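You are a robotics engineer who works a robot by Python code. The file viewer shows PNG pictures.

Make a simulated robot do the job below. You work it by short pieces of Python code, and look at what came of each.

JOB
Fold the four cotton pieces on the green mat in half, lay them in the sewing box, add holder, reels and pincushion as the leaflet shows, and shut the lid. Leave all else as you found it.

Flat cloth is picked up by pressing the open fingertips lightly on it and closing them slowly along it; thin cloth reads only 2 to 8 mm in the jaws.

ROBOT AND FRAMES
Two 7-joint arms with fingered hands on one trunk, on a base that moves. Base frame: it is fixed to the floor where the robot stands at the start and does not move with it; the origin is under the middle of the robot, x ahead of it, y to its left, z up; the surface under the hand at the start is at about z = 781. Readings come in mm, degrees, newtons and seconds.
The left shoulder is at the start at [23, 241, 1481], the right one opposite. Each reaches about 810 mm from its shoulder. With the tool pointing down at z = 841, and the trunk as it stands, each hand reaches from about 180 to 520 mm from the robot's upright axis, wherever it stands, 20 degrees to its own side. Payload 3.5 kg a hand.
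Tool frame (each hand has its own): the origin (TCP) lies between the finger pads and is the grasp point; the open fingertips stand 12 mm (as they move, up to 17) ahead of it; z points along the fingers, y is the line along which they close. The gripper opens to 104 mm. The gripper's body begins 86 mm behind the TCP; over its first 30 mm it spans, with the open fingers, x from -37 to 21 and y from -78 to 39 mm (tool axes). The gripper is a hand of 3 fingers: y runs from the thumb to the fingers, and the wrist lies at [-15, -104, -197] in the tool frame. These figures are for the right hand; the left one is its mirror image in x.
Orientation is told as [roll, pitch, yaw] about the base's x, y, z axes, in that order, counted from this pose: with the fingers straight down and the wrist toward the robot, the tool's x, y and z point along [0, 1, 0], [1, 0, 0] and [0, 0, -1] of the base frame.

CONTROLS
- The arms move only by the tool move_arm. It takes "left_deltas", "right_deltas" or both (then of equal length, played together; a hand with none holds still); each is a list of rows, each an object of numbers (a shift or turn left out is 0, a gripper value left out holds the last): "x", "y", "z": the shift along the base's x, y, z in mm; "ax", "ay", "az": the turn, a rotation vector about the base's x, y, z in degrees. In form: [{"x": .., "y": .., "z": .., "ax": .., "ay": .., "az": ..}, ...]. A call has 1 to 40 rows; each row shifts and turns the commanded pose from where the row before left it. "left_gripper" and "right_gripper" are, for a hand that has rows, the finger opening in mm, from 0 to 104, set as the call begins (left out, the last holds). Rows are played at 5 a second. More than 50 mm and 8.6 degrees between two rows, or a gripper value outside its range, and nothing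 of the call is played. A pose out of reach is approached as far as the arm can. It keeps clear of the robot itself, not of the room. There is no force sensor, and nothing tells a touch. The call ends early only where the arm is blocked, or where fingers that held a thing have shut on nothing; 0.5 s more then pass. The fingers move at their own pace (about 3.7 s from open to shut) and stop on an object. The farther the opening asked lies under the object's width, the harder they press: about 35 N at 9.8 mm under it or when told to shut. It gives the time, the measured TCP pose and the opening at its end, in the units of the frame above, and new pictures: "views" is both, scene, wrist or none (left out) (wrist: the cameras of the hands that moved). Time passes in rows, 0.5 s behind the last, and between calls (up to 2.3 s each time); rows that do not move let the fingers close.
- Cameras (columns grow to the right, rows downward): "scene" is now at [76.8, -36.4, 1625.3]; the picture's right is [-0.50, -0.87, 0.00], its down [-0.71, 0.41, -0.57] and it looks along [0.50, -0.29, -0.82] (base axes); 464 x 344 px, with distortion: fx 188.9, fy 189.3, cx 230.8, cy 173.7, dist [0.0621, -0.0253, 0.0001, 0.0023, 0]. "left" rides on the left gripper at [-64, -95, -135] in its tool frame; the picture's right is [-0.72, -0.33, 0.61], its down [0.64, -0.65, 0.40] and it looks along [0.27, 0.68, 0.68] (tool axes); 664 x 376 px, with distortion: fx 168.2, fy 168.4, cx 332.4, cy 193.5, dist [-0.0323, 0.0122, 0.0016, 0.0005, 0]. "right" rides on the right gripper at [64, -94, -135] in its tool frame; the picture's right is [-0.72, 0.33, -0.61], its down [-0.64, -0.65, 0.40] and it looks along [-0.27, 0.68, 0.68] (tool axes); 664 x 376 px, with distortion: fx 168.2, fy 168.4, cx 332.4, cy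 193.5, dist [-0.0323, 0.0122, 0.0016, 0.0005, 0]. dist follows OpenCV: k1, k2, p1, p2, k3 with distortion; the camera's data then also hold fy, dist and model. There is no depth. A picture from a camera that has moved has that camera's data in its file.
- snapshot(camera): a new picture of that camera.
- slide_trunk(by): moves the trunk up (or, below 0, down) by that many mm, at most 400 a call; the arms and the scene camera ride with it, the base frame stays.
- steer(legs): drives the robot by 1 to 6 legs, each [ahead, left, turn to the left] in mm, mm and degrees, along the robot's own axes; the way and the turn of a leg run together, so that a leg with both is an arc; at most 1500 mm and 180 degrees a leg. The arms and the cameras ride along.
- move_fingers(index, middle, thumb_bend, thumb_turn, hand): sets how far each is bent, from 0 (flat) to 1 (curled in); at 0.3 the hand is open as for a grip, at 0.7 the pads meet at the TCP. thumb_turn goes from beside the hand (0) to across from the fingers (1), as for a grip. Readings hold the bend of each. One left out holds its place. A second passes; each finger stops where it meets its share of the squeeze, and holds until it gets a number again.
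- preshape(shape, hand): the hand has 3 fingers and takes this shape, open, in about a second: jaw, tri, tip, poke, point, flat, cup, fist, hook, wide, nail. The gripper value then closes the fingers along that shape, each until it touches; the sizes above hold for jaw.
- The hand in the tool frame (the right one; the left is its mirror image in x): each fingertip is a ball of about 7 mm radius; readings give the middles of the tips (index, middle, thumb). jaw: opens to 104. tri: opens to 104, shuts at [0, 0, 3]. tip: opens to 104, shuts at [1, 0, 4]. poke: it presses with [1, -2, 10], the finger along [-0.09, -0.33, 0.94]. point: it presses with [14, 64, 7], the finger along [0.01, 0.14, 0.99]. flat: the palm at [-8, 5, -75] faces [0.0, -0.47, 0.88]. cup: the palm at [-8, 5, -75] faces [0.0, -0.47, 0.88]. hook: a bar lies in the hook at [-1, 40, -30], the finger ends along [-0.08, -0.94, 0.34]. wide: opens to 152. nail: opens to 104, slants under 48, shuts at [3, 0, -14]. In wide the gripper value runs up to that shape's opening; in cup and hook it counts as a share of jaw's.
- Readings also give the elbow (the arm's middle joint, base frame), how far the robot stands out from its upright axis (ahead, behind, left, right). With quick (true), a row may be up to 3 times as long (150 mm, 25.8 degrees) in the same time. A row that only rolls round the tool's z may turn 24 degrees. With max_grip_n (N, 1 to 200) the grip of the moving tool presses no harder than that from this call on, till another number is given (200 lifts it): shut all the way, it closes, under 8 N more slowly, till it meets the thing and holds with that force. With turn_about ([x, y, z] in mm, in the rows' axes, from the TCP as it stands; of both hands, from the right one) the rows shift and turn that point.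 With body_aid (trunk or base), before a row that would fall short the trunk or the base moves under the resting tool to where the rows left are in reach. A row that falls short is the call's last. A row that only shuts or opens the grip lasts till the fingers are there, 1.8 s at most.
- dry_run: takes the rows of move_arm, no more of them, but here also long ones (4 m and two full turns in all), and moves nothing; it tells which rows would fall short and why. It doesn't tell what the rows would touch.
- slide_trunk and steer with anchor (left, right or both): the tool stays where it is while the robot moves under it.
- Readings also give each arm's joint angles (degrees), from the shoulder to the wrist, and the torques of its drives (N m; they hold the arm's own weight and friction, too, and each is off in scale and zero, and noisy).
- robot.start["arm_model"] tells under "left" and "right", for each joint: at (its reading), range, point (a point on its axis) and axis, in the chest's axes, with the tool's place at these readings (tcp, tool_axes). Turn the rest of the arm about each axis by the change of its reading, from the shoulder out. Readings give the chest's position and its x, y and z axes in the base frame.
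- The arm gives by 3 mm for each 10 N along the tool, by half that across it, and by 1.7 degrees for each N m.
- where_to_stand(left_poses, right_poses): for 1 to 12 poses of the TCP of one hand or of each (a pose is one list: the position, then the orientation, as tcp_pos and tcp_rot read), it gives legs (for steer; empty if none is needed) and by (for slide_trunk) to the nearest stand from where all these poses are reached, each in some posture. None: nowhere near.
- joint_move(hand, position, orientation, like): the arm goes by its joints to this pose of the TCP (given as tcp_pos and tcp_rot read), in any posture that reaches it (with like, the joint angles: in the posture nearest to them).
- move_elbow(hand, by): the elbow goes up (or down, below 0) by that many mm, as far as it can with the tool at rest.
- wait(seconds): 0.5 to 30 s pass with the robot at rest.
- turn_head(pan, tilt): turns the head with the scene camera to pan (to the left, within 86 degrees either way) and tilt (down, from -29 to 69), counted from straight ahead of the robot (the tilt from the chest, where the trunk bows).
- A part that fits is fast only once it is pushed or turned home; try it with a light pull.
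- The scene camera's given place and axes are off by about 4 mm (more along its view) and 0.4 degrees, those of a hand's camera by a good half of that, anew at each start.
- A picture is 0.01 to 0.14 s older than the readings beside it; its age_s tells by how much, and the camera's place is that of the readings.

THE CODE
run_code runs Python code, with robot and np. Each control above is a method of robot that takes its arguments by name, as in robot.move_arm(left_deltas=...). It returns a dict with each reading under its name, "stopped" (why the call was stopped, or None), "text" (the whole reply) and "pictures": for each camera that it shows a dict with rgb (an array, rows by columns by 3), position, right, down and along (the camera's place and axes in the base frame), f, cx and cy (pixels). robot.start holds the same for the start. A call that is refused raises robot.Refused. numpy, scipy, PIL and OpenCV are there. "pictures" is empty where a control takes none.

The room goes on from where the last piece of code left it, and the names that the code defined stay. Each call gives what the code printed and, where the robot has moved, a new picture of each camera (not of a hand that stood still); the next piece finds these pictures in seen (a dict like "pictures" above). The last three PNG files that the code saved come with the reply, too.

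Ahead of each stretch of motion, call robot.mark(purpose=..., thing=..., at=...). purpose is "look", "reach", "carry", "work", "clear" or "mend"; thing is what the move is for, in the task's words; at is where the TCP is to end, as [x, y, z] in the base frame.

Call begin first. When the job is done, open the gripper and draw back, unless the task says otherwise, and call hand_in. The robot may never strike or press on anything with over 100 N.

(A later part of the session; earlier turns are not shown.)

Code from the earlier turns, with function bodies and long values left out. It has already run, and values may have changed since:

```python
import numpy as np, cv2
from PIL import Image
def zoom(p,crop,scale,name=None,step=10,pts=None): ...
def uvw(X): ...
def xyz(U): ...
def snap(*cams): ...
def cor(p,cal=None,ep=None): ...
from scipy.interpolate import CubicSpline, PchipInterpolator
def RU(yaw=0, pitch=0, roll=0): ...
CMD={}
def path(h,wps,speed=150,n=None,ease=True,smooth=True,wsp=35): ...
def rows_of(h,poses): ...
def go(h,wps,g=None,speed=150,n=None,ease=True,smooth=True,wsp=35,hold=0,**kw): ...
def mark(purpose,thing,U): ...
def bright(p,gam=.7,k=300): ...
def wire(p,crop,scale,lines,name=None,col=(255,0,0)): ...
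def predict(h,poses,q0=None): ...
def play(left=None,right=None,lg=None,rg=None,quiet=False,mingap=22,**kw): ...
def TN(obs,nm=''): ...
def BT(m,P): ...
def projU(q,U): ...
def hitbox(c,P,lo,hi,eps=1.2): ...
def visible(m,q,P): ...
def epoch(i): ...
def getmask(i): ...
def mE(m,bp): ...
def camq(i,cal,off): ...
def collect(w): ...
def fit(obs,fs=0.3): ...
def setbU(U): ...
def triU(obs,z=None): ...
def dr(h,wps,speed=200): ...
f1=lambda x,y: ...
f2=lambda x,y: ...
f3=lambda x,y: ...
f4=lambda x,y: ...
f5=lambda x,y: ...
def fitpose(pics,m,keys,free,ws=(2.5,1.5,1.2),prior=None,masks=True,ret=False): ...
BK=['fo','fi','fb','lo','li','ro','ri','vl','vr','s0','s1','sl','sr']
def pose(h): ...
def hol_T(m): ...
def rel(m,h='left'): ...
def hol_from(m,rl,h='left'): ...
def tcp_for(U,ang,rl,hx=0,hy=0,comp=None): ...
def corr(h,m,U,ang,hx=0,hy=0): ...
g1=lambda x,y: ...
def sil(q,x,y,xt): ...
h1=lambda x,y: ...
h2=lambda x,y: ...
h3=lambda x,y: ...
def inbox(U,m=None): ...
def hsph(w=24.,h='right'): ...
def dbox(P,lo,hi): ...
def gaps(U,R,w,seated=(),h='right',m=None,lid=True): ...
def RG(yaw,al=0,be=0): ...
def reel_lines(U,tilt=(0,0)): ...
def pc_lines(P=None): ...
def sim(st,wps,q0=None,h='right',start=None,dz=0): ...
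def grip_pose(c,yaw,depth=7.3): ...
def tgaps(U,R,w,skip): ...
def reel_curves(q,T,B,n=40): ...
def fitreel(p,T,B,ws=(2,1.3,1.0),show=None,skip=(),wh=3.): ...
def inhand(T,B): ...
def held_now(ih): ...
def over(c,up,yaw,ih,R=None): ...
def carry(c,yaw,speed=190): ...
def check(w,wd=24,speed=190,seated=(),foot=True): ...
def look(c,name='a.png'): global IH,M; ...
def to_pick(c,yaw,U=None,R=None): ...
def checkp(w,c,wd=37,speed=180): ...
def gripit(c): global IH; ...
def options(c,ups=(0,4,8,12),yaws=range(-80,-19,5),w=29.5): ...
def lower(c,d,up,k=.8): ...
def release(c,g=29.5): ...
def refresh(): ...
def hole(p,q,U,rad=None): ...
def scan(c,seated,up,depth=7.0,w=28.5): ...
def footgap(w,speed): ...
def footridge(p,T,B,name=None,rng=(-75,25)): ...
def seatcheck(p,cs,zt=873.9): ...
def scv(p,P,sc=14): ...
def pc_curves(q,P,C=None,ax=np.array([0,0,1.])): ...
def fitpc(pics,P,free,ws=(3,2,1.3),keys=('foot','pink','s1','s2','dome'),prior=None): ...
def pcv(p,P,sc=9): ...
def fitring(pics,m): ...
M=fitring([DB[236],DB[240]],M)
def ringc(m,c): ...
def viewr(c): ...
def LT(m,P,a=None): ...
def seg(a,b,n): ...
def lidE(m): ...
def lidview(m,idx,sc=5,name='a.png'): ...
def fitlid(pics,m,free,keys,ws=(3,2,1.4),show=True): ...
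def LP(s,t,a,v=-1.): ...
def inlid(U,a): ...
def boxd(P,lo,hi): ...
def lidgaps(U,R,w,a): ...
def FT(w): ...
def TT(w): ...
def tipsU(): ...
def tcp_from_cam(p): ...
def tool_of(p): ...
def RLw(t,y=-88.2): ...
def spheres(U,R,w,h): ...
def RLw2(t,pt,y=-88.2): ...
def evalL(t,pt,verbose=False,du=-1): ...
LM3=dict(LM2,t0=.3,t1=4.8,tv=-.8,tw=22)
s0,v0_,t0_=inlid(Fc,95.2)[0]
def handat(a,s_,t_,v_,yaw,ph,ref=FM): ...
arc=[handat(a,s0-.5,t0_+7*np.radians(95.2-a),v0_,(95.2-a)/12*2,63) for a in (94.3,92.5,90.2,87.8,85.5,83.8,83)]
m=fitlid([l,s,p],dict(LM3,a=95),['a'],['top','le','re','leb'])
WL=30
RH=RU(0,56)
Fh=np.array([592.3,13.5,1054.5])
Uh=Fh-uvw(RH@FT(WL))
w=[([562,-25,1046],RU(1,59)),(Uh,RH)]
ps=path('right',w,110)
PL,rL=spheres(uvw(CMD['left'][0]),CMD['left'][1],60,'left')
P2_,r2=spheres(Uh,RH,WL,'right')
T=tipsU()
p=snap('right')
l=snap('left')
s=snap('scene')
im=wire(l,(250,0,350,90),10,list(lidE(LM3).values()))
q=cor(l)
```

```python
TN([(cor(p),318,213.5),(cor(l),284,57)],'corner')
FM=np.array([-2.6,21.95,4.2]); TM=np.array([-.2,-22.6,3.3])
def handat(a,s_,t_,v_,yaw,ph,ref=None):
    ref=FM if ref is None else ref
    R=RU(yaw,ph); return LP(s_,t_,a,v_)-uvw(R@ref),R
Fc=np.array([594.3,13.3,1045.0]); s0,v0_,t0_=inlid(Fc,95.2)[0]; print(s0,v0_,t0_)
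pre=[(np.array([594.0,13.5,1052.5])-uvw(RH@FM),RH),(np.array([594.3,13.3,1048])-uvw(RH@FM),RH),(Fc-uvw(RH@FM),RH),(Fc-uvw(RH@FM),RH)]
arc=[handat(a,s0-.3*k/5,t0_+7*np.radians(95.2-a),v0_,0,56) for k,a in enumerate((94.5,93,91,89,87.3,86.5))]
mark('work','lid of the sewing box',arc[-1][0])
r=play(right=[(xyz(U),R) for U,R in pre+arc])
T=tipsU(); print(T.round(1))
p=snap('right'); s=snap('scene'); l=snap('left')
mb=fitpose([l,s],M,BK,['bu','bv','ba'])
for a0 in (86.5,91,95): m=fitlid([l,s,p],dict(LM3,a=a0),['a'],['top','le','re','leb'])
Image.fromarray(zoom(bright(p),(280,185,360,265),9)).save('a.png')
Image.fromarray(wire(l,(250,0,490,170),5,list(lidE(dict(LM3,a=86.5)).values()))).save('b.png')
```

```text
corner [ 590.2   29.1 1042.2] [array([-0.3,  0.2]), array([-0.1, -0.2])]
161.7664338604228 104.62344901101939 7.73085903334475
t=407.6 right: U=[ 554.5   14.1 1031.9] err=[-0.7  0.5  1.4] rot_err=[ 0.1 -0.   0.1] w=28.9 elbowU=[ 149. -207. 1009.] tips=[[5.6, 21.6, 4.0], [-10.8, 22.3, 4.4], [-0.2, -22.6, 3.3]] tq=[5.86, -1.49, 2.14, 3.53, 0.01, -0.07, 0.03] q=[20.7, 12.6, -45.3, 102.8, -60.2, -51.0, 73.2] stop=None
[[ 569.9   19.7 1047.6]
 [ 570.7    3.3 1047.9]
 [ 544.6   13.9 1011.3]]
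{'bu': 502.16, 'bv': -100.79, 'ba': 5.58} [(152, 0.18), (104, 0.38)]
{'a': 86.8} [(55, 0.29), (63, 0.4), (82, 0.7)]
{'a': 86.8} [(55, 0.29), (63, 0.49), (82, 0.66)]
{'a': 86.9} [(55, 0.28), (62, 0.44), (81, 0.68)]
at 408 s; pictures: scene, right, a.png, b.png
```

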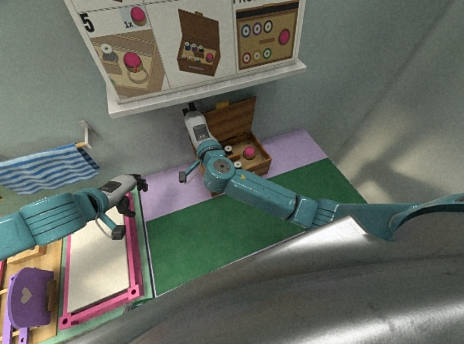

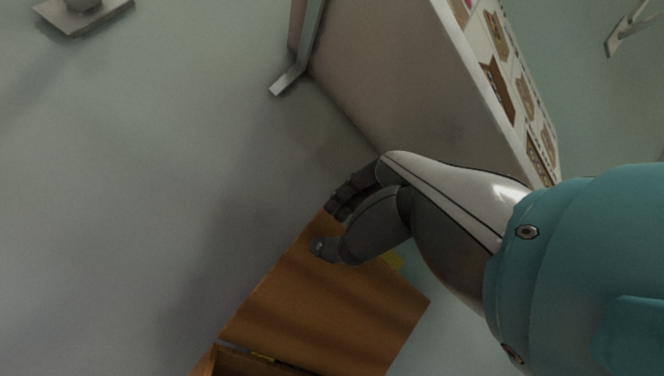

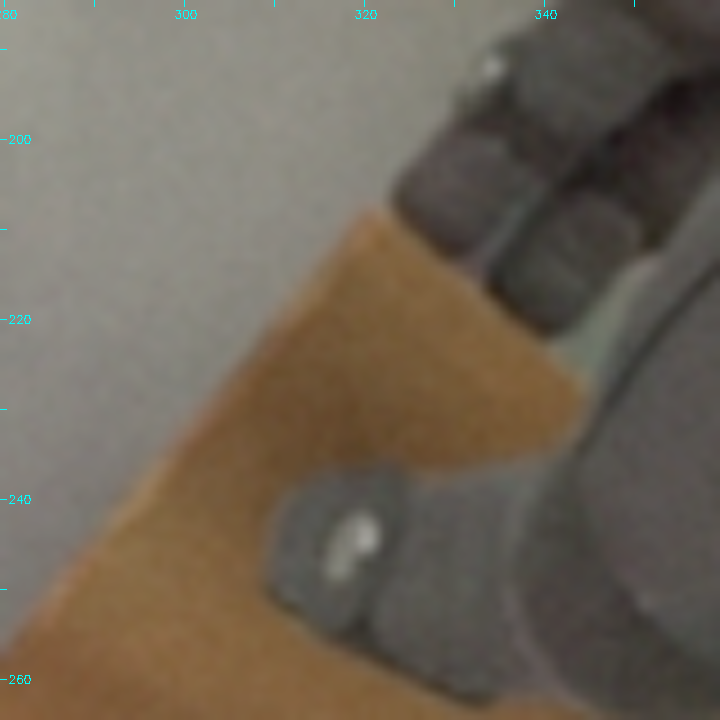

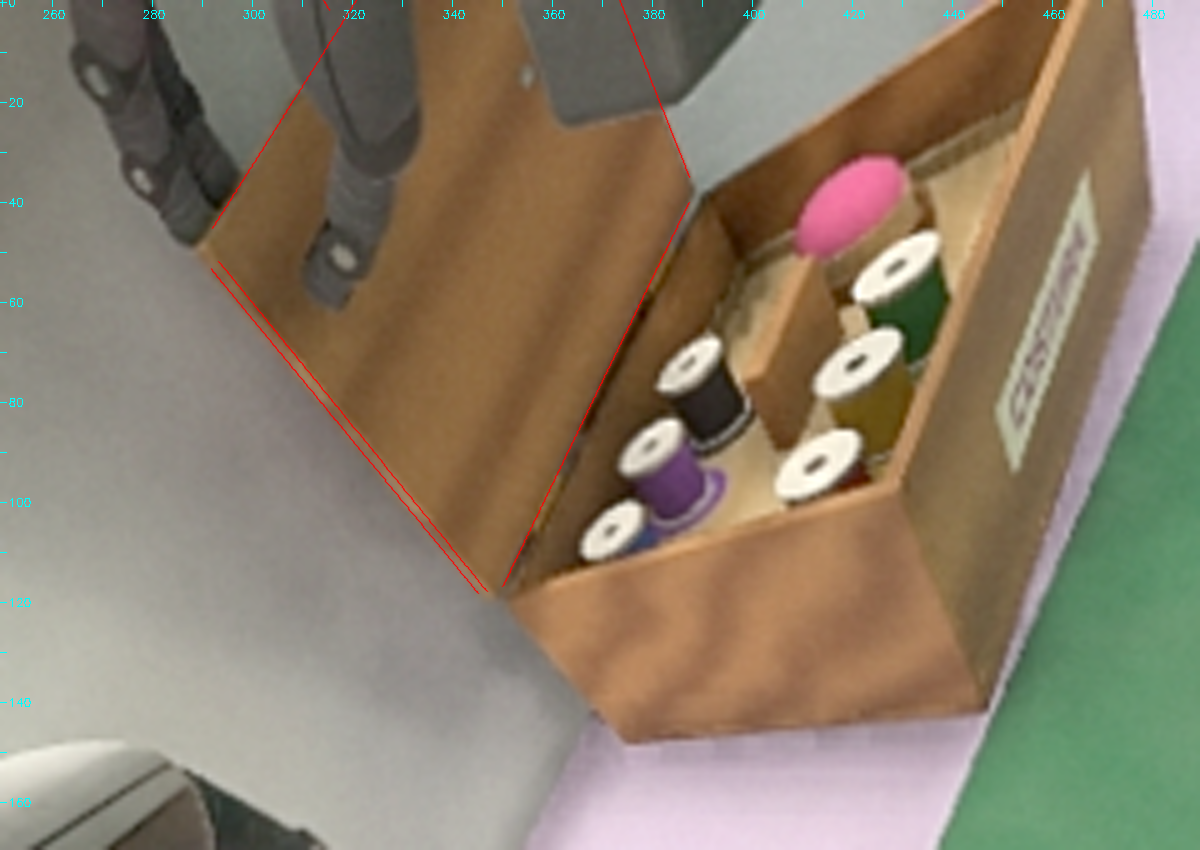

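```python
seq=[(85.3,161.6,9.1,.5),(83,161.6,9.3,1.5),(80.3,161.7,9.7,2.8),(78,161.9,10,4),(76.6,164.5,11,5),(76,166.5,14.5,5.6),(76,163,19,5.6),(76,157,19,5.6),(76,153,18,5.6)]
ps=[handat(a,s_,t_,v0_-(2*k if k>5 else 0)*.5,y_,56) for k,(a,s_,t_,y_) in enumerate(seq)]
for (U,R),z in zip(ps,seq): print(z,U.round(1),{k:round(float(v),1) for k,v in lidgaps(U,R,30,z[0]).items()})
mark('work','lid of the sewing box',ps[-1][0])
r=play(right=[(xyz(U),R) for U,R in ps])
T=tipsU(); print(T.round(1))
p=snap('right'); s=snap('scene'); l=snap('left')
mb=fitpose([l,s],M,BK,['bu','bv','ba'])
for a0 in (70,73,76): m=fitlid([l,s,p],dict(LM3,a=a0),['a'],['top','le','re','leb'])
print(inlid(T,m['a']).round(1))
Image.fromarray(zoom(bright(p),(280,185,360,265),9)).save('a.png')
Image.fromarray(wire(l,(250,0,490,170),5,list(lidE(m).values()))).save('b.png')
```

```text
(85.3, 161.6, 9.1, 0.5) [ 552.1   13.1 1030.6] {'fing': -2.8, 'thumb': 13.0, 'rest': 56.8, 'wall': 37.9, 'shelf': 40.2, 'box': 117.9, 'table': 218.4}
(83, 161.6, 9.3, 1.5) [ 545.8   12.2 1030.3] {'fing': -2.5, 'thumb': 14.2, 'rest': 56.9, 'wall': 44.0, 'shelf': 40.5, 'box': 117.7, 'table': 218.2}
(80.3, 161.7, 9.7, 2.8) [ 538.6   11.2 1029.8] {'fing': -2.0, 'thumb': 15.5, 'rest': 56.9, 'wall': 51.0, 'shelf': 41.2, 'box': 117.2, 'table': 217.7}
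(78, 161.9, 10, 4) [ 532.4   10.2 1029.2] {'fing': -1.5, 'thumb': 16.5, 'rest': 57.0, 'wall': 57.0, 'shelf': 42.4, 'box': 116.6, 'table': 217.1}
(76.6, 164.5, 11, 5) [ 528.8    9.6 1031.3] {'fing': 1.1, 'thumb': 16.3, 'rest': 56.8, 'wall': 60.4, 'shelf': 40.9, 'box': 118.7, 'table': 219.2}
(76, 166.5, 14.5, 5.6) [ 530.     9.5 1033.8] {'fing': 5.0, 'thumb': 13.1, 'rest': 54.1, 'wall': 59.1, 'shelf': 38.2, 'box': 121.2, 'table': 221.7}
(76, 163, 19, 5.6) [ 535.8    4.1 1031.5] {'fing': 7.3, 'thumb': 8.6, 'rest': 48.8, 'wall': 53.3, 'shelf': 39.7, 'box': 118.9, 'table': 219.4}
(76, 157, 19, 5.6) [ 537.4    3.2 1025.7] {'fing': 6.0, 'thumb': 8.6, 'rest': 47.6, 'wall': 51.7, 'shelf': 45.3, 'box': 113.1, 'table': 213.6}
(76, 153, 18, 5.6) [ 537.5    2.2 1021.6] {'fing': 4.3, 'thumb': 9.6, 'rest': 48.1, 'wall': 51.6, 'shelf': 49.4, 'box': 109.0, 'table': 209.5}
t=409.7 right: U=[ 537.3    2.1 1021.2] err=[-0.1 -0.2 -0.4] rot_err=[-0.1  0.1  0. ] w=29.6 elbowU=[ 132. -240. 1010.] tips=[[5.6, 21.6, 4.0], [-10.8, 22.3, 4.4], [-0.2, -22.6, 3.3]] tq=[7.19, -0.94, 3.22, 4.94, -0.63, 0.29, 0.1] q=[17.3, 19.0, -44.6, 107.3, -58.1, -45.1, 75.0] stop=None
[[ 5.5210e+02  9.2000e+00  1.0368e+03]
 [ 5.5450e+02 -7.0000e+00  1.0372e+03]
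 [ 5.2750e+02  9.0000e-01  1.0006e+03]]
{'bu': 502.19, 'bv': -100.72, 'ba': 5.59} [(152, 0.18), (103, 0.89)]
{'a': 75.7} [(46, 0.3), (63, 0.45), (42, 0.57)]
{'a': 76.5} [(45, 0.31), (57, 0.46), (57, 0.47)]
{'a': 76.5} [(44, 0.29), (54, 0.45), (57, 0.49)]
[[152.7 104.7  16.1]
 [152.9  88.3  16.9]
 [123.4  98.9 -17. ]]
at 410 s; pictures: scene, right, a.png, b.png
```

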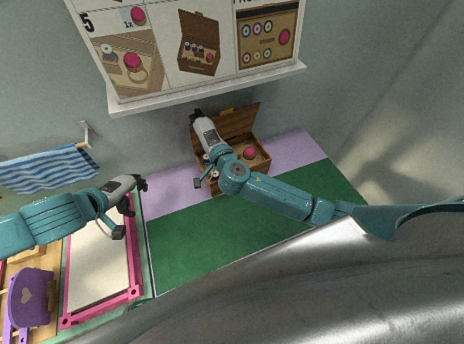

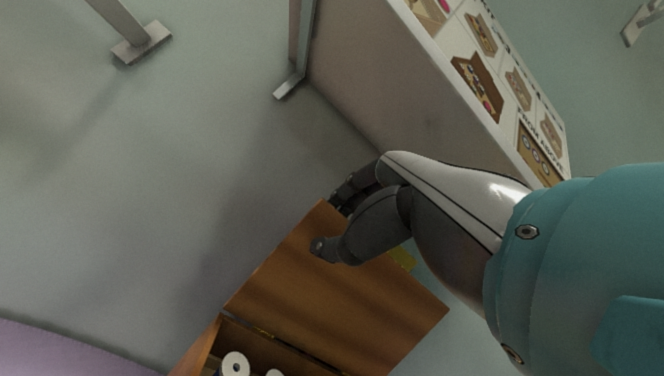

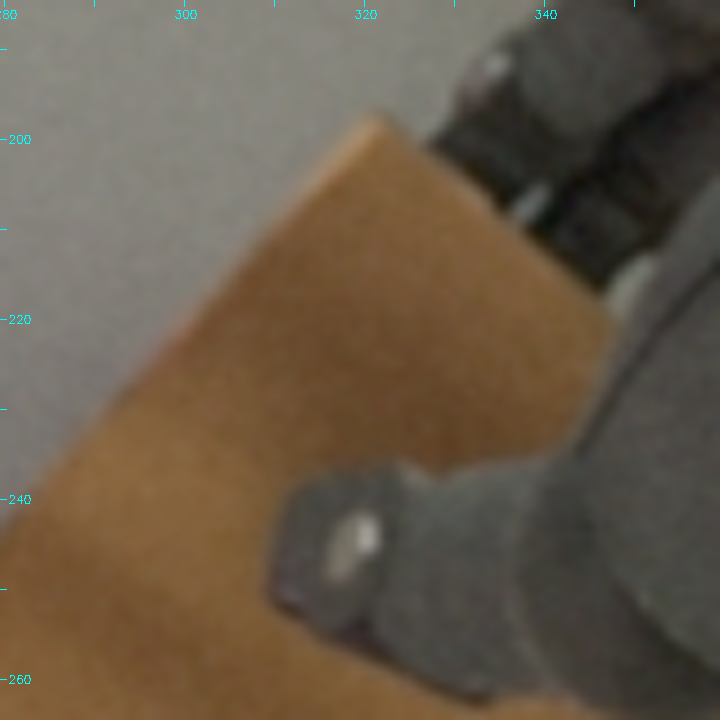

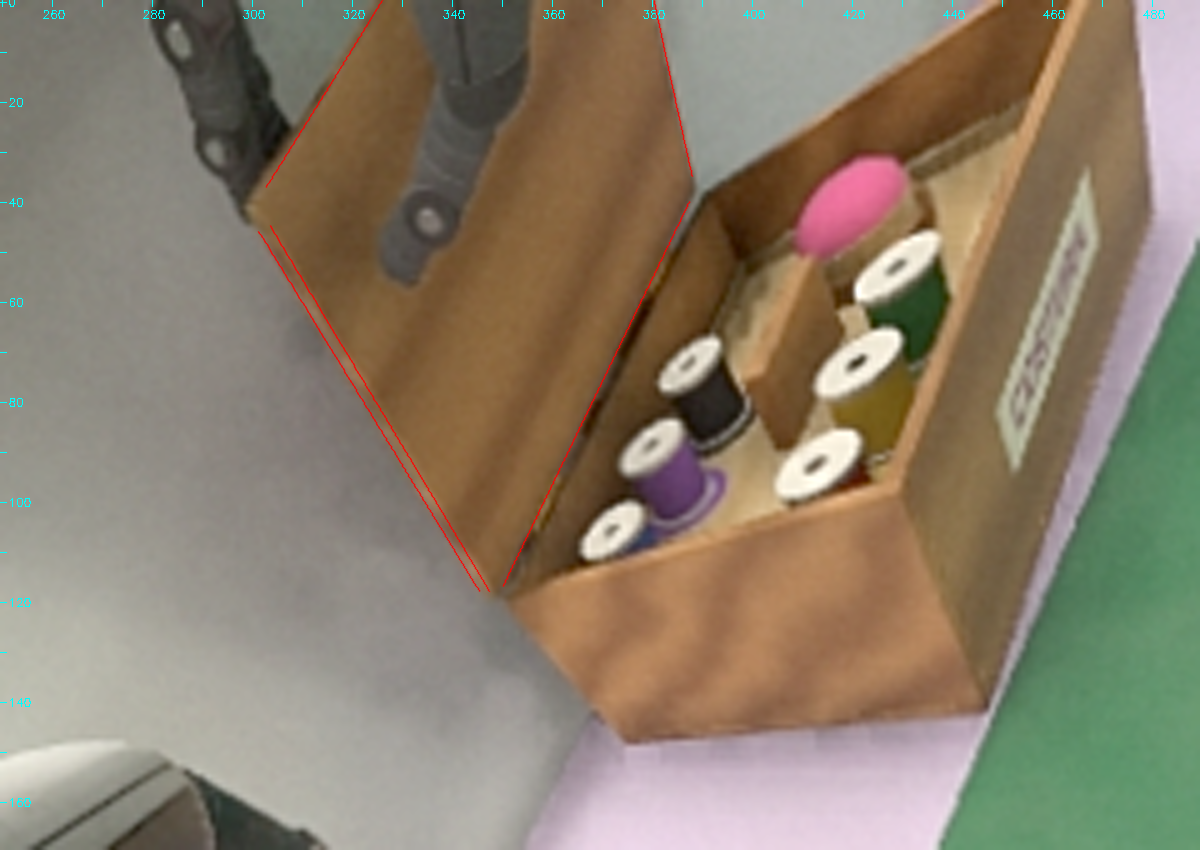

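```python
M.update(bu=502.2,bv=-100.8,ba=5.6)
FM=np.array([-2.4,16.45,4.5]); TM=np.array([0.2,-16.8,2.9])
key=np.array([(76,149.5,12.8,96.5),(73,150,12.6,72),(65,153,12.5,33),(54,158,12.3,6),(42,164,12,-2),(30,167,12,-3),(18,161.5,12.2,-3),(8,155.5,12.5,-3),(0,151.5,12.3,-3)])
dense=PchipInterpolator(np.arange(len(key)),key)(np.linspace(0,len(key)-1,400))
Ud_=np.array([handat(*z,5.6,56)[0] for z in dense]); L=np.r_[0,np.cumsum(np.linalg.norm(np.diff(Ud_,axis=0),axis=1))]; print(L[-1])
# speed profile: ease in, cruise, slow final approach
vprof=np.r_[6,13,18,np.full(9,21.),19,16,13,10,7,4.5,2.5,1.5]; cum=np.cumsum(vprof); cum=cum/cum[-1]*L[-1]
idx=np.clip(np.searchsorted(L,cum),0,399); Rr=RU(5.6,56)
ps=[(xyz(Ud_[i]),Rr) for i in idx]; o=predict('right',ps)
PL,rL=spheres(uvw(CMD['left'][0]),CMD['left'][1],60,'left')
for i,z in zip(idx,o):
    U=Ud_[i]; a=dense[i,0]; g=lidgaps(U,Rr,18,a); P2_,r2=spheres(U,Rr,18,'right')
    print(round(a,1),U.round(),'thumb',inlid(U+uvw(Rr@TM),a)[0].round(),{k:round(float(v)) for k,v in g.items() if k in('fing','thumb','rest','box','table','shelf')},'hands',round((np.linalg.norm(PL[:,None]-P2_[None],axis=2)-rL[:,None]-r2[None]).min()),'post',round(z[0]),z[1].round(),z[2].round())
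print([l_ for l_ in robot.dry_run(right_deltas=rows_of('right',ps))['text'].split('\n') if 'fingertips' not in l_])
```

```text
267.40184304778796
75.6 [ 536.   -4. 1021.] thumb [129.  94. -13.] {'fing': -1, 'thumb': 7, 'rest': 48, 'shelf': 50, 'box': 114, 'table': 212} hands 132 post 144 [ 129. -245. 1011.] [ 17.  20. -44. 108. -58. -45.  75.]
74.2 [ 533.  -15. 1021.] thumb [130.  83. -14.] {'fing': -1, 'thumb': 7, 'rest': 48, 'shelf': 50, 'box': 113, 'table': 212} hands 144 post 134 [ 124. -255. 1013.] [ 16.  22. -43. 109. -57. -44.  76.]
71.9 [ 528.  -31. 1020.] thumb [131.  68. -15.] {'fing': -1, 'thumb': 8, 'rest': 48, 'shelf': 52, 'box': 113, 'table': 211} hands 160 post 118 [ 117. -269. 1016.] [ 14.  24. -42. 111. -57. -44.  77.]
68.7 [ 521.  -48. 1019.] thumb [134.  51. -16.] {'fing': 0, 'thumb': 9, 'rest': 48, 'shelf': 54, 'box': 112, 'table': 210} hands 179 post 100 [ 108. -285. 1020.] [ 12.  28. -41. 113. -57. -43.  78.]
65.0 [ 513.  -64. 1017.] thumb [137.  35. -17.] {'fing': -1, 'thumb': 10, 'rest': 46, 'shelf': 59, 'box': 110, 'table': 208} hands 197 post 82 [  97. -299. 1024.] [ 10.  30. -40. 115. -57. -43.  80.]
60.4 [ 502.  -80. 1014.] thumb [142.  21. -18.] {'fing': -1, 'thumb': 12, 'rest': 43, 'shelf': 66, 'box': 107, 'table': 205} hands 212 post 63 [  84. -313. 1029.] [  7.  33. -38. 117. -59. -42.  83.]
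55.3 [ 489.  -92. 1010.] thumb [147.  10. -19.] {'fing': -1, 'thumb': 13, 'rest': 43, 'shelf': 75, 'box': 102, 'table': 200} hands 223 post 46 [  70. -324. 1034.] [  4.  35. -37. 119. -61. -41.  86.]
49.2 [ 474. -100. 1003.] thumb [153.   4. -20.] {'fing': 0, 'thumb': 14, 'rest': 43, 'shelf': 90, 'box': 95, 'table': 193} hands 230 post 32 [  54. -332. 1037.] [  0.  37. -36. 120. -64. -41.  89.]
42.8 [ 458. -105.  994.] thumb [160.   1. -21.] {'fing': 0, 'thumb': 15, 'rest': 45, 'shelf': 106, 'box': 86, 'table': 184} hands 236 post 21 [  39. -336. 1040.] [ -3.  38. -36. 121. -69. -41.  92.]
36.3 [ 444. -107.  981.] thumb [166.  -0. -21.] {'fing': 0, 'thumb': 15, 'rest': 47, 'shelf': 123, 'box': 74, 'table': 172} hands 241 post 16 [  26. -338. 1042.] [ -6.  38. -36. 121. -74. -42.  97.]
30.1 [ 432. -108.  968.] thumb [171.  -0. -21.] {'fing': 0, 'thumb': 15, 'rest': 49, 'shelf': 141, 'box': 60, 'table': 158} hands 247 post 15 [  17. -338. 1043.] [ -9.  38. -36. 119. -79. -42. 101.]
23.7 [ 424. -109.  951.] thumb [172.  -0. -20.] {'fing': 0, 'thumb': 15, 'rest': 47, 'shelf': 160, 'box': 44, 'table': 141} hands 255 post 17 [  11. -336. 1042.] [-10.  38. -37. 116. -84. -42. 106.]
17.6 [ 420. -109.  934.] thumb [172.  -0. -19.] {'fing': 0, 'thumb': 13, 'rest': 45, 'shelf': 176, 'box': 28, 'table': 124} hands 262 post 19 [  10. -334. 1040.] [-10.  37. -38. 113. -88. -43. 110.]
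12.6 [ 419. -110.  920.] thumb [172.  -0. -18.] {'fing': 0, 'thumb': 12, 'rest': 42, 'shelf': 189, 'box': 17, 'table': 111} hands 268 post 22 [  11. -331. 1038.] [ -9.  37. -39. 110. -92. -44. 114.]
8.2 [ 418. -110.  908.] thumb [172.  -0. -17.] {'fing': 0, 'thumb': 10, 'rest': 40, 'shelf': 199, 'box': 9, 'table': 99} hands 274 post 25 [  13. -328. 1036.] [ -9.  36. -40. 107. -94. -45. 117.]
5.1 [ 418. -110.  900.] thumb [171.  -0. -16.] {'fing': 0, 'thumb': 9, 'rest': 39, 'shelf': 207, 'box': 7, 'table': 90} hands 278 post 28 [  14. -325. 1034.] [ -8.  36. -41. 105. -96. -45. 119.]
2.7 [ 418. -110.  893.] thumb [171.  -0. -15.] {'fing': 0, 'thumb': 8, 'rest': 39, 'shelf': 212, 'box': 7, 'table': 84} hands 281 post 30 [  16. -323. 1033.] [ -8.  35. -41. 103. -97. -45. 121.]
1.3 [ 419. -110.  889.] thumb [171.  -0. -15.] {'fing': 0, 'thumb': 8, 'rest': 38, 'shelf': 215, 'box': 6, 'table': 80} hands 282 post 31 [  17. -322. 1032.] [ -7.  35. -42. 103. -97. -46. 121.]
0.4 [ 419. -110.  887.] thumb [171.  -0. -14.] {'fing': 0, 'thumb': 7, 'rest': 38, 'shelf': 217, 'box': 6, 'table': 77} hands 282 post 32 [  18. -321. 1032.] [ -7.  35. -42. 102. -98. -46. 122.]
0.0 [ 419. -110.  886.] thumb [171.  -0. -14.] {'fing': 0, 'thumb': 7, 'rest': 38, 'shelf': 218, 'box': 5, 'table': 76} hands 282 post 32 [  18. -321. 1031.] [ -7.  35. -42. 102. -98. -46. 122.]
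['every row is in reach']
at 410 s; pictures: scene
```

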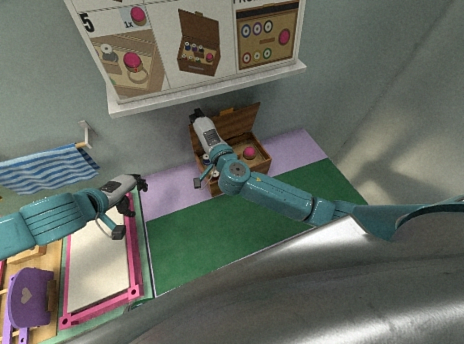

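```python
def plan_close(yend,phend,show=False):
    key=np.array([(76,149.5,12.8,96.5,5.6,56),(73,150,12.8,74,2,56.5),(65,153,13.2,38,yend*.4,57.5),(54,157,13.5,14,yend*.85,phend),(42,163,13.3,4,yend,phend),(30,165.5,13,1,yend,phend),(18,161.5,12.8,0,yend,phend),(8,156.5,12.6,0,yend,phend),(0,153,12.3,0,yend,phend)])
    dense=PchipInterpolator(np.arange(len(key)),key)(np.linspace(0,len(key)-1,400))
    HP=[handat(*z) for z in dense]; Ud_=np.array([h_[0] for h_ in HP]); L=np.r_[0,np.cumsum(np.linalg.norm(np.diff(Ud_,axis=0),axis=1))]
    vprof=np.r_[6,13,18,np.full(9,21.),19,16,13,10,7,4.5,2.5,1.5]; cum=np.cumsum(vprof); cum=cum/cum[-1]*L[-1]
    idx=np.clip(np.searchsorted(L,cum),0,399)
    ps=[(xyz(Ud_[i]),HP[i][1]) for i in idx]; o=predict('right',ps)
    if show:
        for i,z in zip(idx,o):
            U,Rr=HP[i]; a=dense[i,0]; g=lidgaps(U,Rr,18,a)
            print(round(a,1),U.round(),'thumb',inlid(U+uvw(Rr@TM),a)[0].round(),{k:round(float(v)) for k,v in g.items() if k in('fing','thumb','rest','box','table','shelf')},'post',round(z[0]),z[1].round(),z[2].round())
    print(yend,phend,'post min',round(min(z[0] for z in o)),o[-1][1].round(),o[-1][2].round(),[l_ for l_ in robot.dry_run(right_deltas=rows_of('right',ps))['text'].split('\n') if 'fingertips' not in l_])
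    return ps
for y in (-5,-12,-20): 
    for ph in (56,60): plan_close(y,ph)
```

```text
-5 56 post min 51 [  19. -290. 1015.] [ -6.  28. -45. 101. -92. -56. 112.] ['every row is in reach']
-5 60 post min 52 [  24. -287. 1013.] [ -4.  28. -47.  96. -98. -60. 118.] ['every row is in reach']
-12 56 post min 77 [  21. -266. 1005.] [ -5.  24. -46.  99. -91. -63. 108.] ['every row is in reach']
-12 60 post min 78 [  26. -263. 1004.] [ -4.  23. -47.  95. -97. -65. 113.] ['every row is in reach']
-20 56 post min 109 [  26. -237.  996.] [ -3.  18. -46.  96. -91. -70. 104.] ['every row is in reach']
-20 60 post min 109 [  31. -234.  995.] [ -2.  17. -47.  91. -96. -72. 109.] ['every row is in reach']
at 410 s; pictures: scene
```

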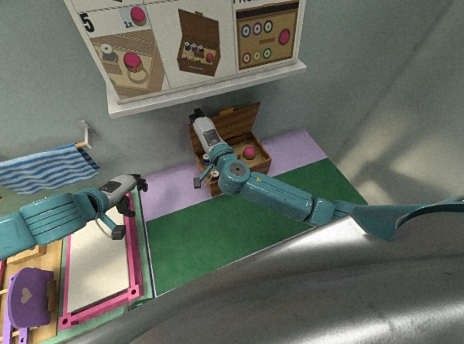

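```python
ps=plan_close(-9,57,True)
```

```text
75.6 [ 536.   -3. 1021.] thumb [129.  94. -13.] {'fing': -1, 'thumb': 7, 'rest': 48, 'shelf': 50, 'box': 114, 'table': 212} post 147 [ 129. -242. 1010.] [ 17.  19. -44. 108. -59. -46.  75.]
74.0 [ 533.  -14. 1021.] thumb [129.  84. -13.] {'fing': -1, 'thumb': 7, 'rest': 47, 'shelf': 51, 'box': 113, 'table': 211} post 142 [ 123. -244. 1009.] [ 15.  20. -44. 109. -60. -47.  76.]
71.5 [ 528.  -29. 1020.] thumb [131.  70. -14.] {'fing': -1, 'thumb': 8, 'rest': 47, 'shelf': 54, 'box': 112, 'table': 208} post 134 [ 115. -248. 1008.] [ 14.  20. -43. 110. -62. -48.  77.]
68.0 [ 520.  -46. 1019.] thumb [134.  54. -15.] {'fing': -1, 'thumb': 8, 'rest': 46, 'shelf': 57, 'box': 111, 'table': 206} post 124 [ 104. -254. 1007.] [ 12.  21. -42. 111. -64. -50.  78.]
63.8 [ 511.  -61. 1017.] thumb [137.  40. -15.] {'fing': -1, 'thumb': 9, 'rest': 46, 'shelf': 63, 'box': 109, 'table': 203} post 114 [  93. -259. 1006.] [  9.  22. -41. 113. -66. -52.  79.]
58.8 [ 499.  -74. 1013.] thumb [142.  29. -16.] {'fing': -1, 'thumb': 10, 'rest': 43, 'shelf': 71, 'box': 105, 'table': 200} post 105 [  81. -263. 1006.] [  7.  23. -40. 115. -68. -54.  80.]
53.0 [ 485.  -84. 1007.] thumb [147.  20. -17.] {'fing': -1, 'thumb': 11, 'rest': 40, 'shelf': 82, 'box': 99, 'table': 195} post 95 [  68. -269. 1006.] [  4.  24. -40. 116. -70. -55.  81.]
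47.2 [ 471.  -91. 1000.] thumb [153.  14. -18.] {'fing': -1, 'thumb': 12, 'rest': 40, 'shelf': 96, 'box': 93, 'table': 188} post 86 [  55. -274. 1007.] [  1.  25. -40. 117. -72. -56.  83.]
41.2 [456. -96. 991.] thumb [159.  11. -19.] {'fing': -1, 'thumb': 13, 'rest': 41, 'shelf': 110, 'box': 83, 'table': 178} post 77 [  42. -279. 1009.] [ -1.  26. -41. 118. -75. -57.  85.]
34.9 [443. -99. 978.] thumb [164.   9. -19.] {'fing': -1, 'thumb': 14, 'rest': 42, 'shelf': 128, 'box': 71, 'table': 166} post 70 [  31. -284. 1012.] [ -4.  27. -41. 117. -78. -57.  89.]
28.9 [ 432. -101.  965.] thumb [168.   8. -19.] {'fing': -1, 'thumb': 14, 'rest': 43, 'shelf': 145, 'box': 57, 'table': 152} post 67 [  22. -287. 1013.] [ -5.  27. -42. 116. -81. -58.  93.]
22.5 [ 425. -103.  948.] thumb [170.   8. -19.] {'fing': 0, 'thumb': 13, 'rest': 42, 'shelf': 163, 'box': 40, 'table': 135} post 66 [  17. -287. 1014.] [ -6.  28. -43. 113. -85. -59.  97.]
16.8 [ 420. -103.  932.] thumb [171.   7. -18.] {'fing': 0, 'thumb': 13, 'rest': 41, 'shelf': 179, 'box': 26, 'table': 120} post 67 [  16. -286. 1014.] [ -7.  27. -44. 110. -87. -59. 101.]
12.0 [ 418. -103.  919.] thumb [171.   7. -18.] {'fing': 0, 'thumb': 11, 'rest': 39, 'shelf': 192, 'box': 15, 'table': 106} post 69 [  16. -284. 1013.] [ -6.  27. -44. 107. -89. -60. 104.]
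7.8 [ 418. -104.  907.] thumb [171.   7. -17.] {'fing': -1, 'thumb': 10, 'rest': 38, 'shelf': 202, 'box': 8, 'table': 95} post 71 [  17. -282. 1012.] [ -6.  27. -45. 104. -91. -60. 106.]
4.8 [ 417. -104.  899.] thumb [171.   7. -16.] {'fing': 0, 'thumb': 9, 'rest': 37, 'shelf': 210, 'box': 6, 'table': 86} post 73 [  18. -280. 1011.] [ -6.  26. -45. 102. -92. -60. 108.]
2.7 [ 418. -104.  893.] thumb [171.   7. -15.] {'fing': 0, 'thumb': 8, 'rest': 36, 'shelf': 215, 'box': 6, 'table': 81} post 75 [  19. -278. 1010.] [ -5.  26. -46. 101. -92. -60. 109.]
1.2 [ 418. -104.  889.] thumb [171.   7. -15.] {'fing': 0, 'thumb': 8, 'rest': 36, 'shelf': 219, 'box': 6, 'table': 76} post 76 [  20. -277. 1009.] [ -5.  26. -46. 100. -93. -61. 110.]
0.4 [ 418. -104.  887.] thumb [171.   7. -15.] {'fing': 0, 'thumb': 8, 'rest': 36, 'shelf': 220, 'box': 6, 'table': 74} post 77 [  21. -277. 1009.] [ -5.  26. -46.  99. -93. -61. 110.]
0.0 [ 418. -104.  886.] thumb [171.   7. -15.] {'fing': 0, 'thumb': 7, 'rest': 35, 'shelf': 221, 'box': 5, 'table': 73} post 77 [  21. -276. 1009.] [ -5.  26. -46.  99. -93. -61. 111.]
-9 57 post min 66 [  21. -276. 1009.] [ -5.  26. -46.  99. -93. -61. 111.] ['every row is in reach']
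at 410 s; pictures: scene
```

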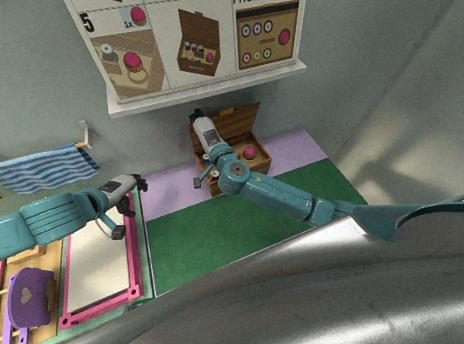

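```python
mark('work','lid of the sewing box',uvw(ps[-1][0]))
r=play(right=ps,rg=18)
T=tipsU(); print(T.round(1)); print(inlid(T,0).round(1))
p=snap('right'); s=snap('scene'); l=snap('left')
mb=fitpose([l,s],M,BK,['bu','bv','ba'])
Image.fromarray(zoom(bright(p),(180,100,480,330),5)).save('a.png')
Image.fromarray(zoom(bright(l),(320,0,520,170),7)).save('b.png')
Image.fromarray(zoom(s,(175,110,295,210),8)).save('c.png')
```

```text
t=414.0 right: U=[ 418.2 -102.9  885.8] err=[0.3 0.6 0.2] rot_err=[ 0.2 -0.   0.2] w=17.6 elbowU=[  22. -276. 1009.] tips=[[6.0, 15.3, 4.2], [-11.7, 15.3, 4.0], [0.7, -17.2, 3.4]] tq=[2.72, 0.82, 2.08, 4.56, -0.59, -0.25, 0.07] q=[-5.0, 25.6, -45.9, 98.8, -93.0, -60.6, 110.9] stop=None
[[ 430.8  -98.8  896.4]
 [ 428.  -116.3  896.4]
 [ 411.9 -101.1  869.5]]
[[151.4   9.   11.8]
 [156.   -8.1  11.8]
 [170.5   8.5 -15.1]]
{'bu': 502.38, 'bv': -102.25, 'ba': 5.38} [(127, 0.3), (116, 0.25)]
at 414 s; pictures: scene, right, a.png, b.png, c.png
```

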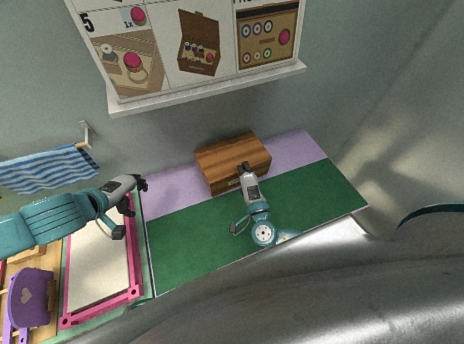

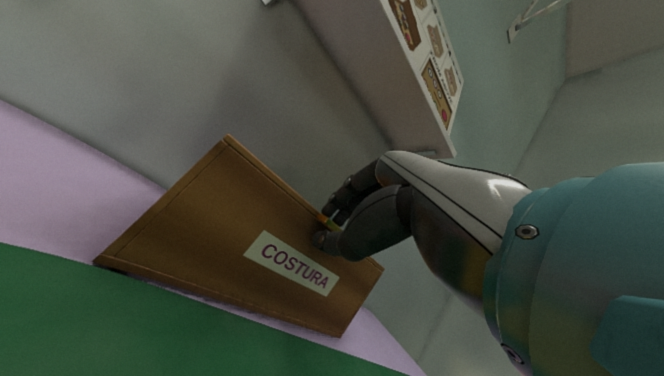

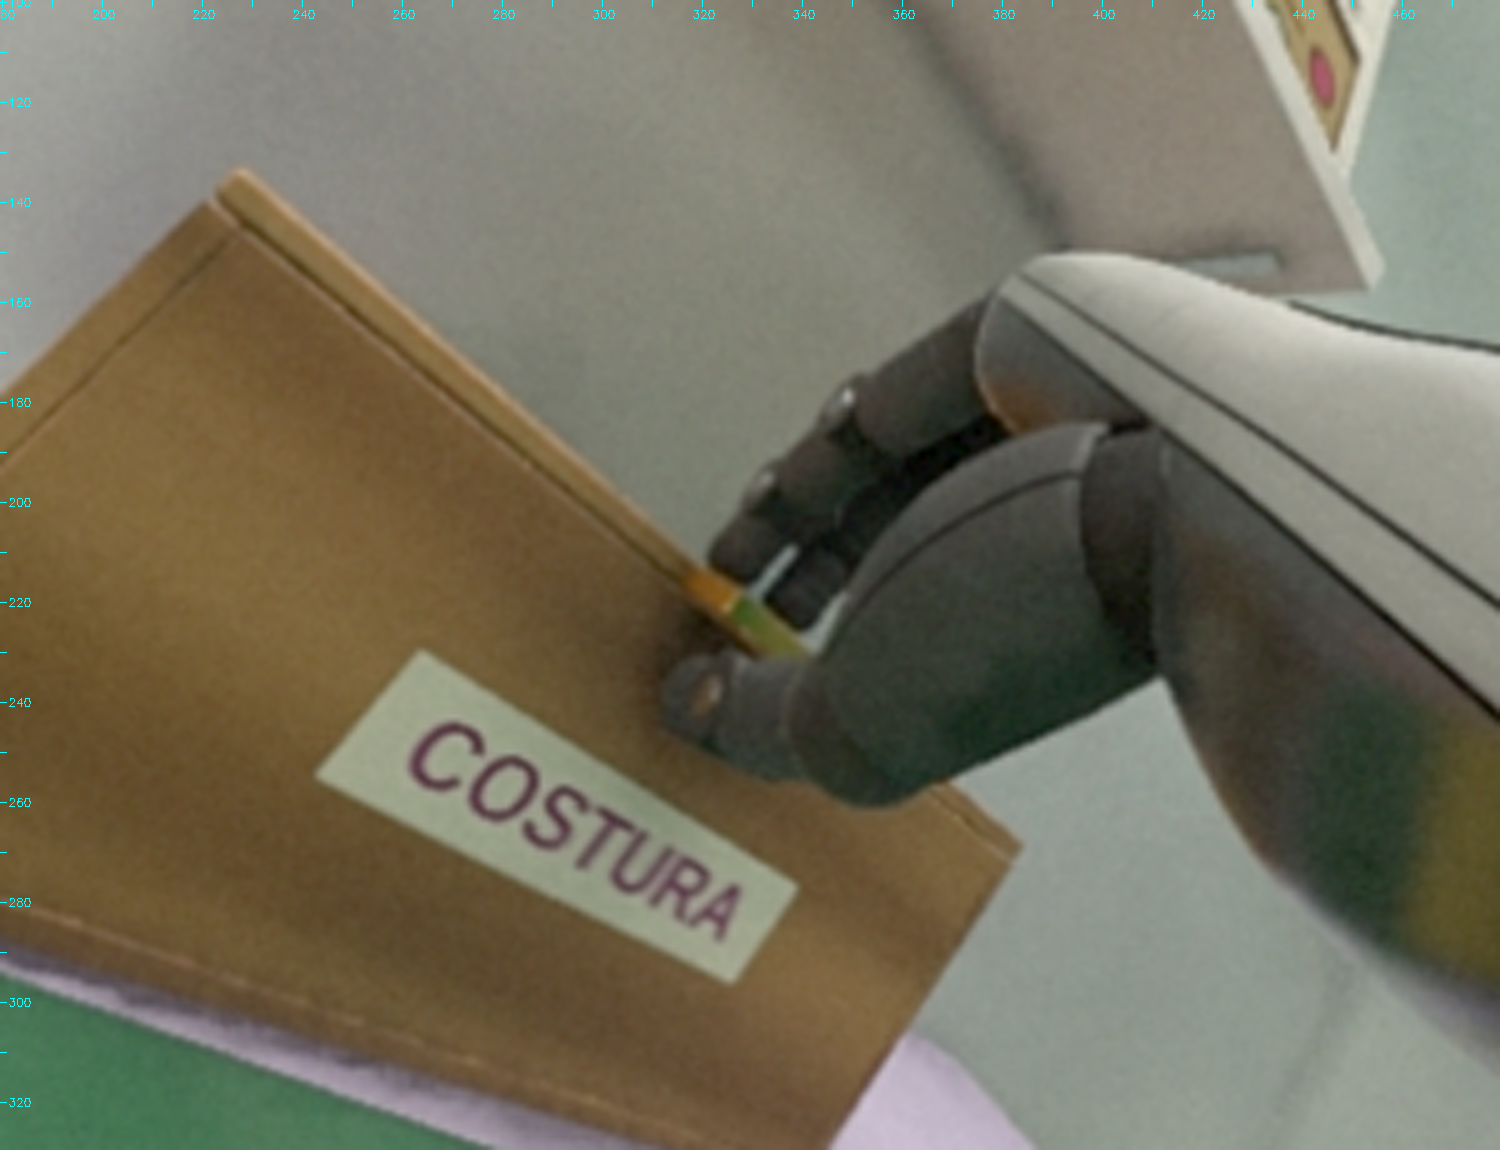

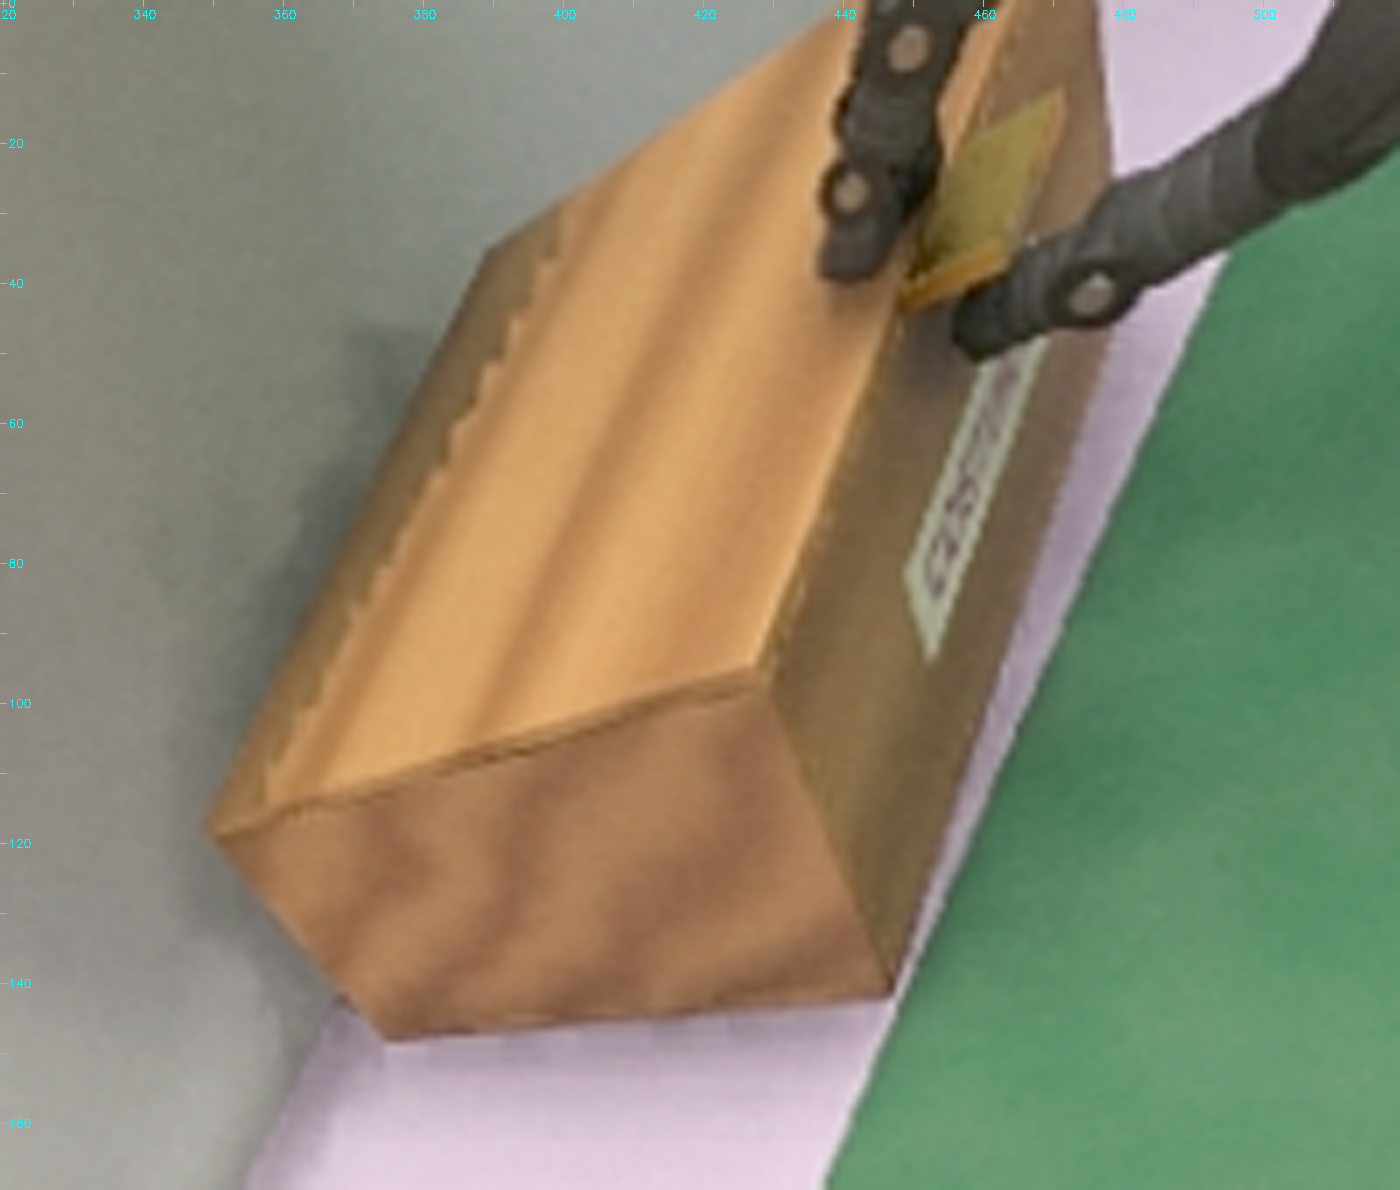

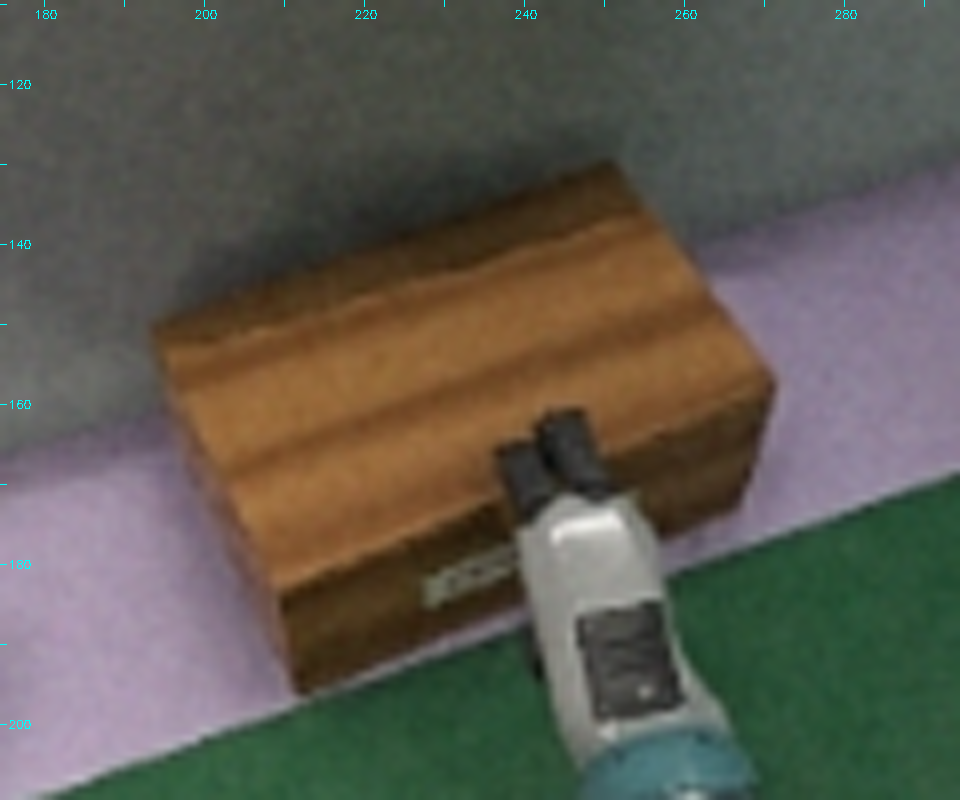

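```python
pB=p; lB=l
U0=uvw(CMD['right'][0]); Rr=CMD['right'][1]
mark('work','lid of the sewing box',U0-[0,0,3])
r=go('right',[(U0-[0,0,3],Rr)],n=2)
print(tipsU().round(1))
p=snap('right'); l=snap('left')
c3=BT(M,[-78,123.3,885])
ims=[]
for pp_ in (pB,p):
    x=projU(cor(pp_),c3)[0].astype(int); ims.append(zoom(bright(pp_),(x[0]-18,x[1]-18,x[0]+32,x[1]+27),14))
Image.fromarray(np.hstack(ims)).save('a.png')
Image.fromarray(np.vstack([zoom(bright(z),(340,80,450,130),12) for z in (lB,l)])).save('b.png')
```

```text
t=414.9 right: U=[ 417.9 -102.8  883.7] err=[-0.   0.7  1.1] rot_err=[ 0.1 -0.2  0.2] w=19.2 elbowU=[  22. -275. 1008.] tips=[[6.2, 17.7, 3.9], [-10.8, 19.2, 3.9], [0.5, -15.5, 3.4]] tq=[1.58, 1.13, 1.49, 3.43, -0.05, -0.02, 0.05] q=[-4.8, 25.4, -46.1, 98.0, -93.6, -60.8, 111.6] stop=None
[[ 431.6  -98.7  896.5]
 [ 429.8 -115.6  897.7]
 [ 412.5 -101.4  868.8]]
at 415 s; pictures: scene, a.png, b.png
```

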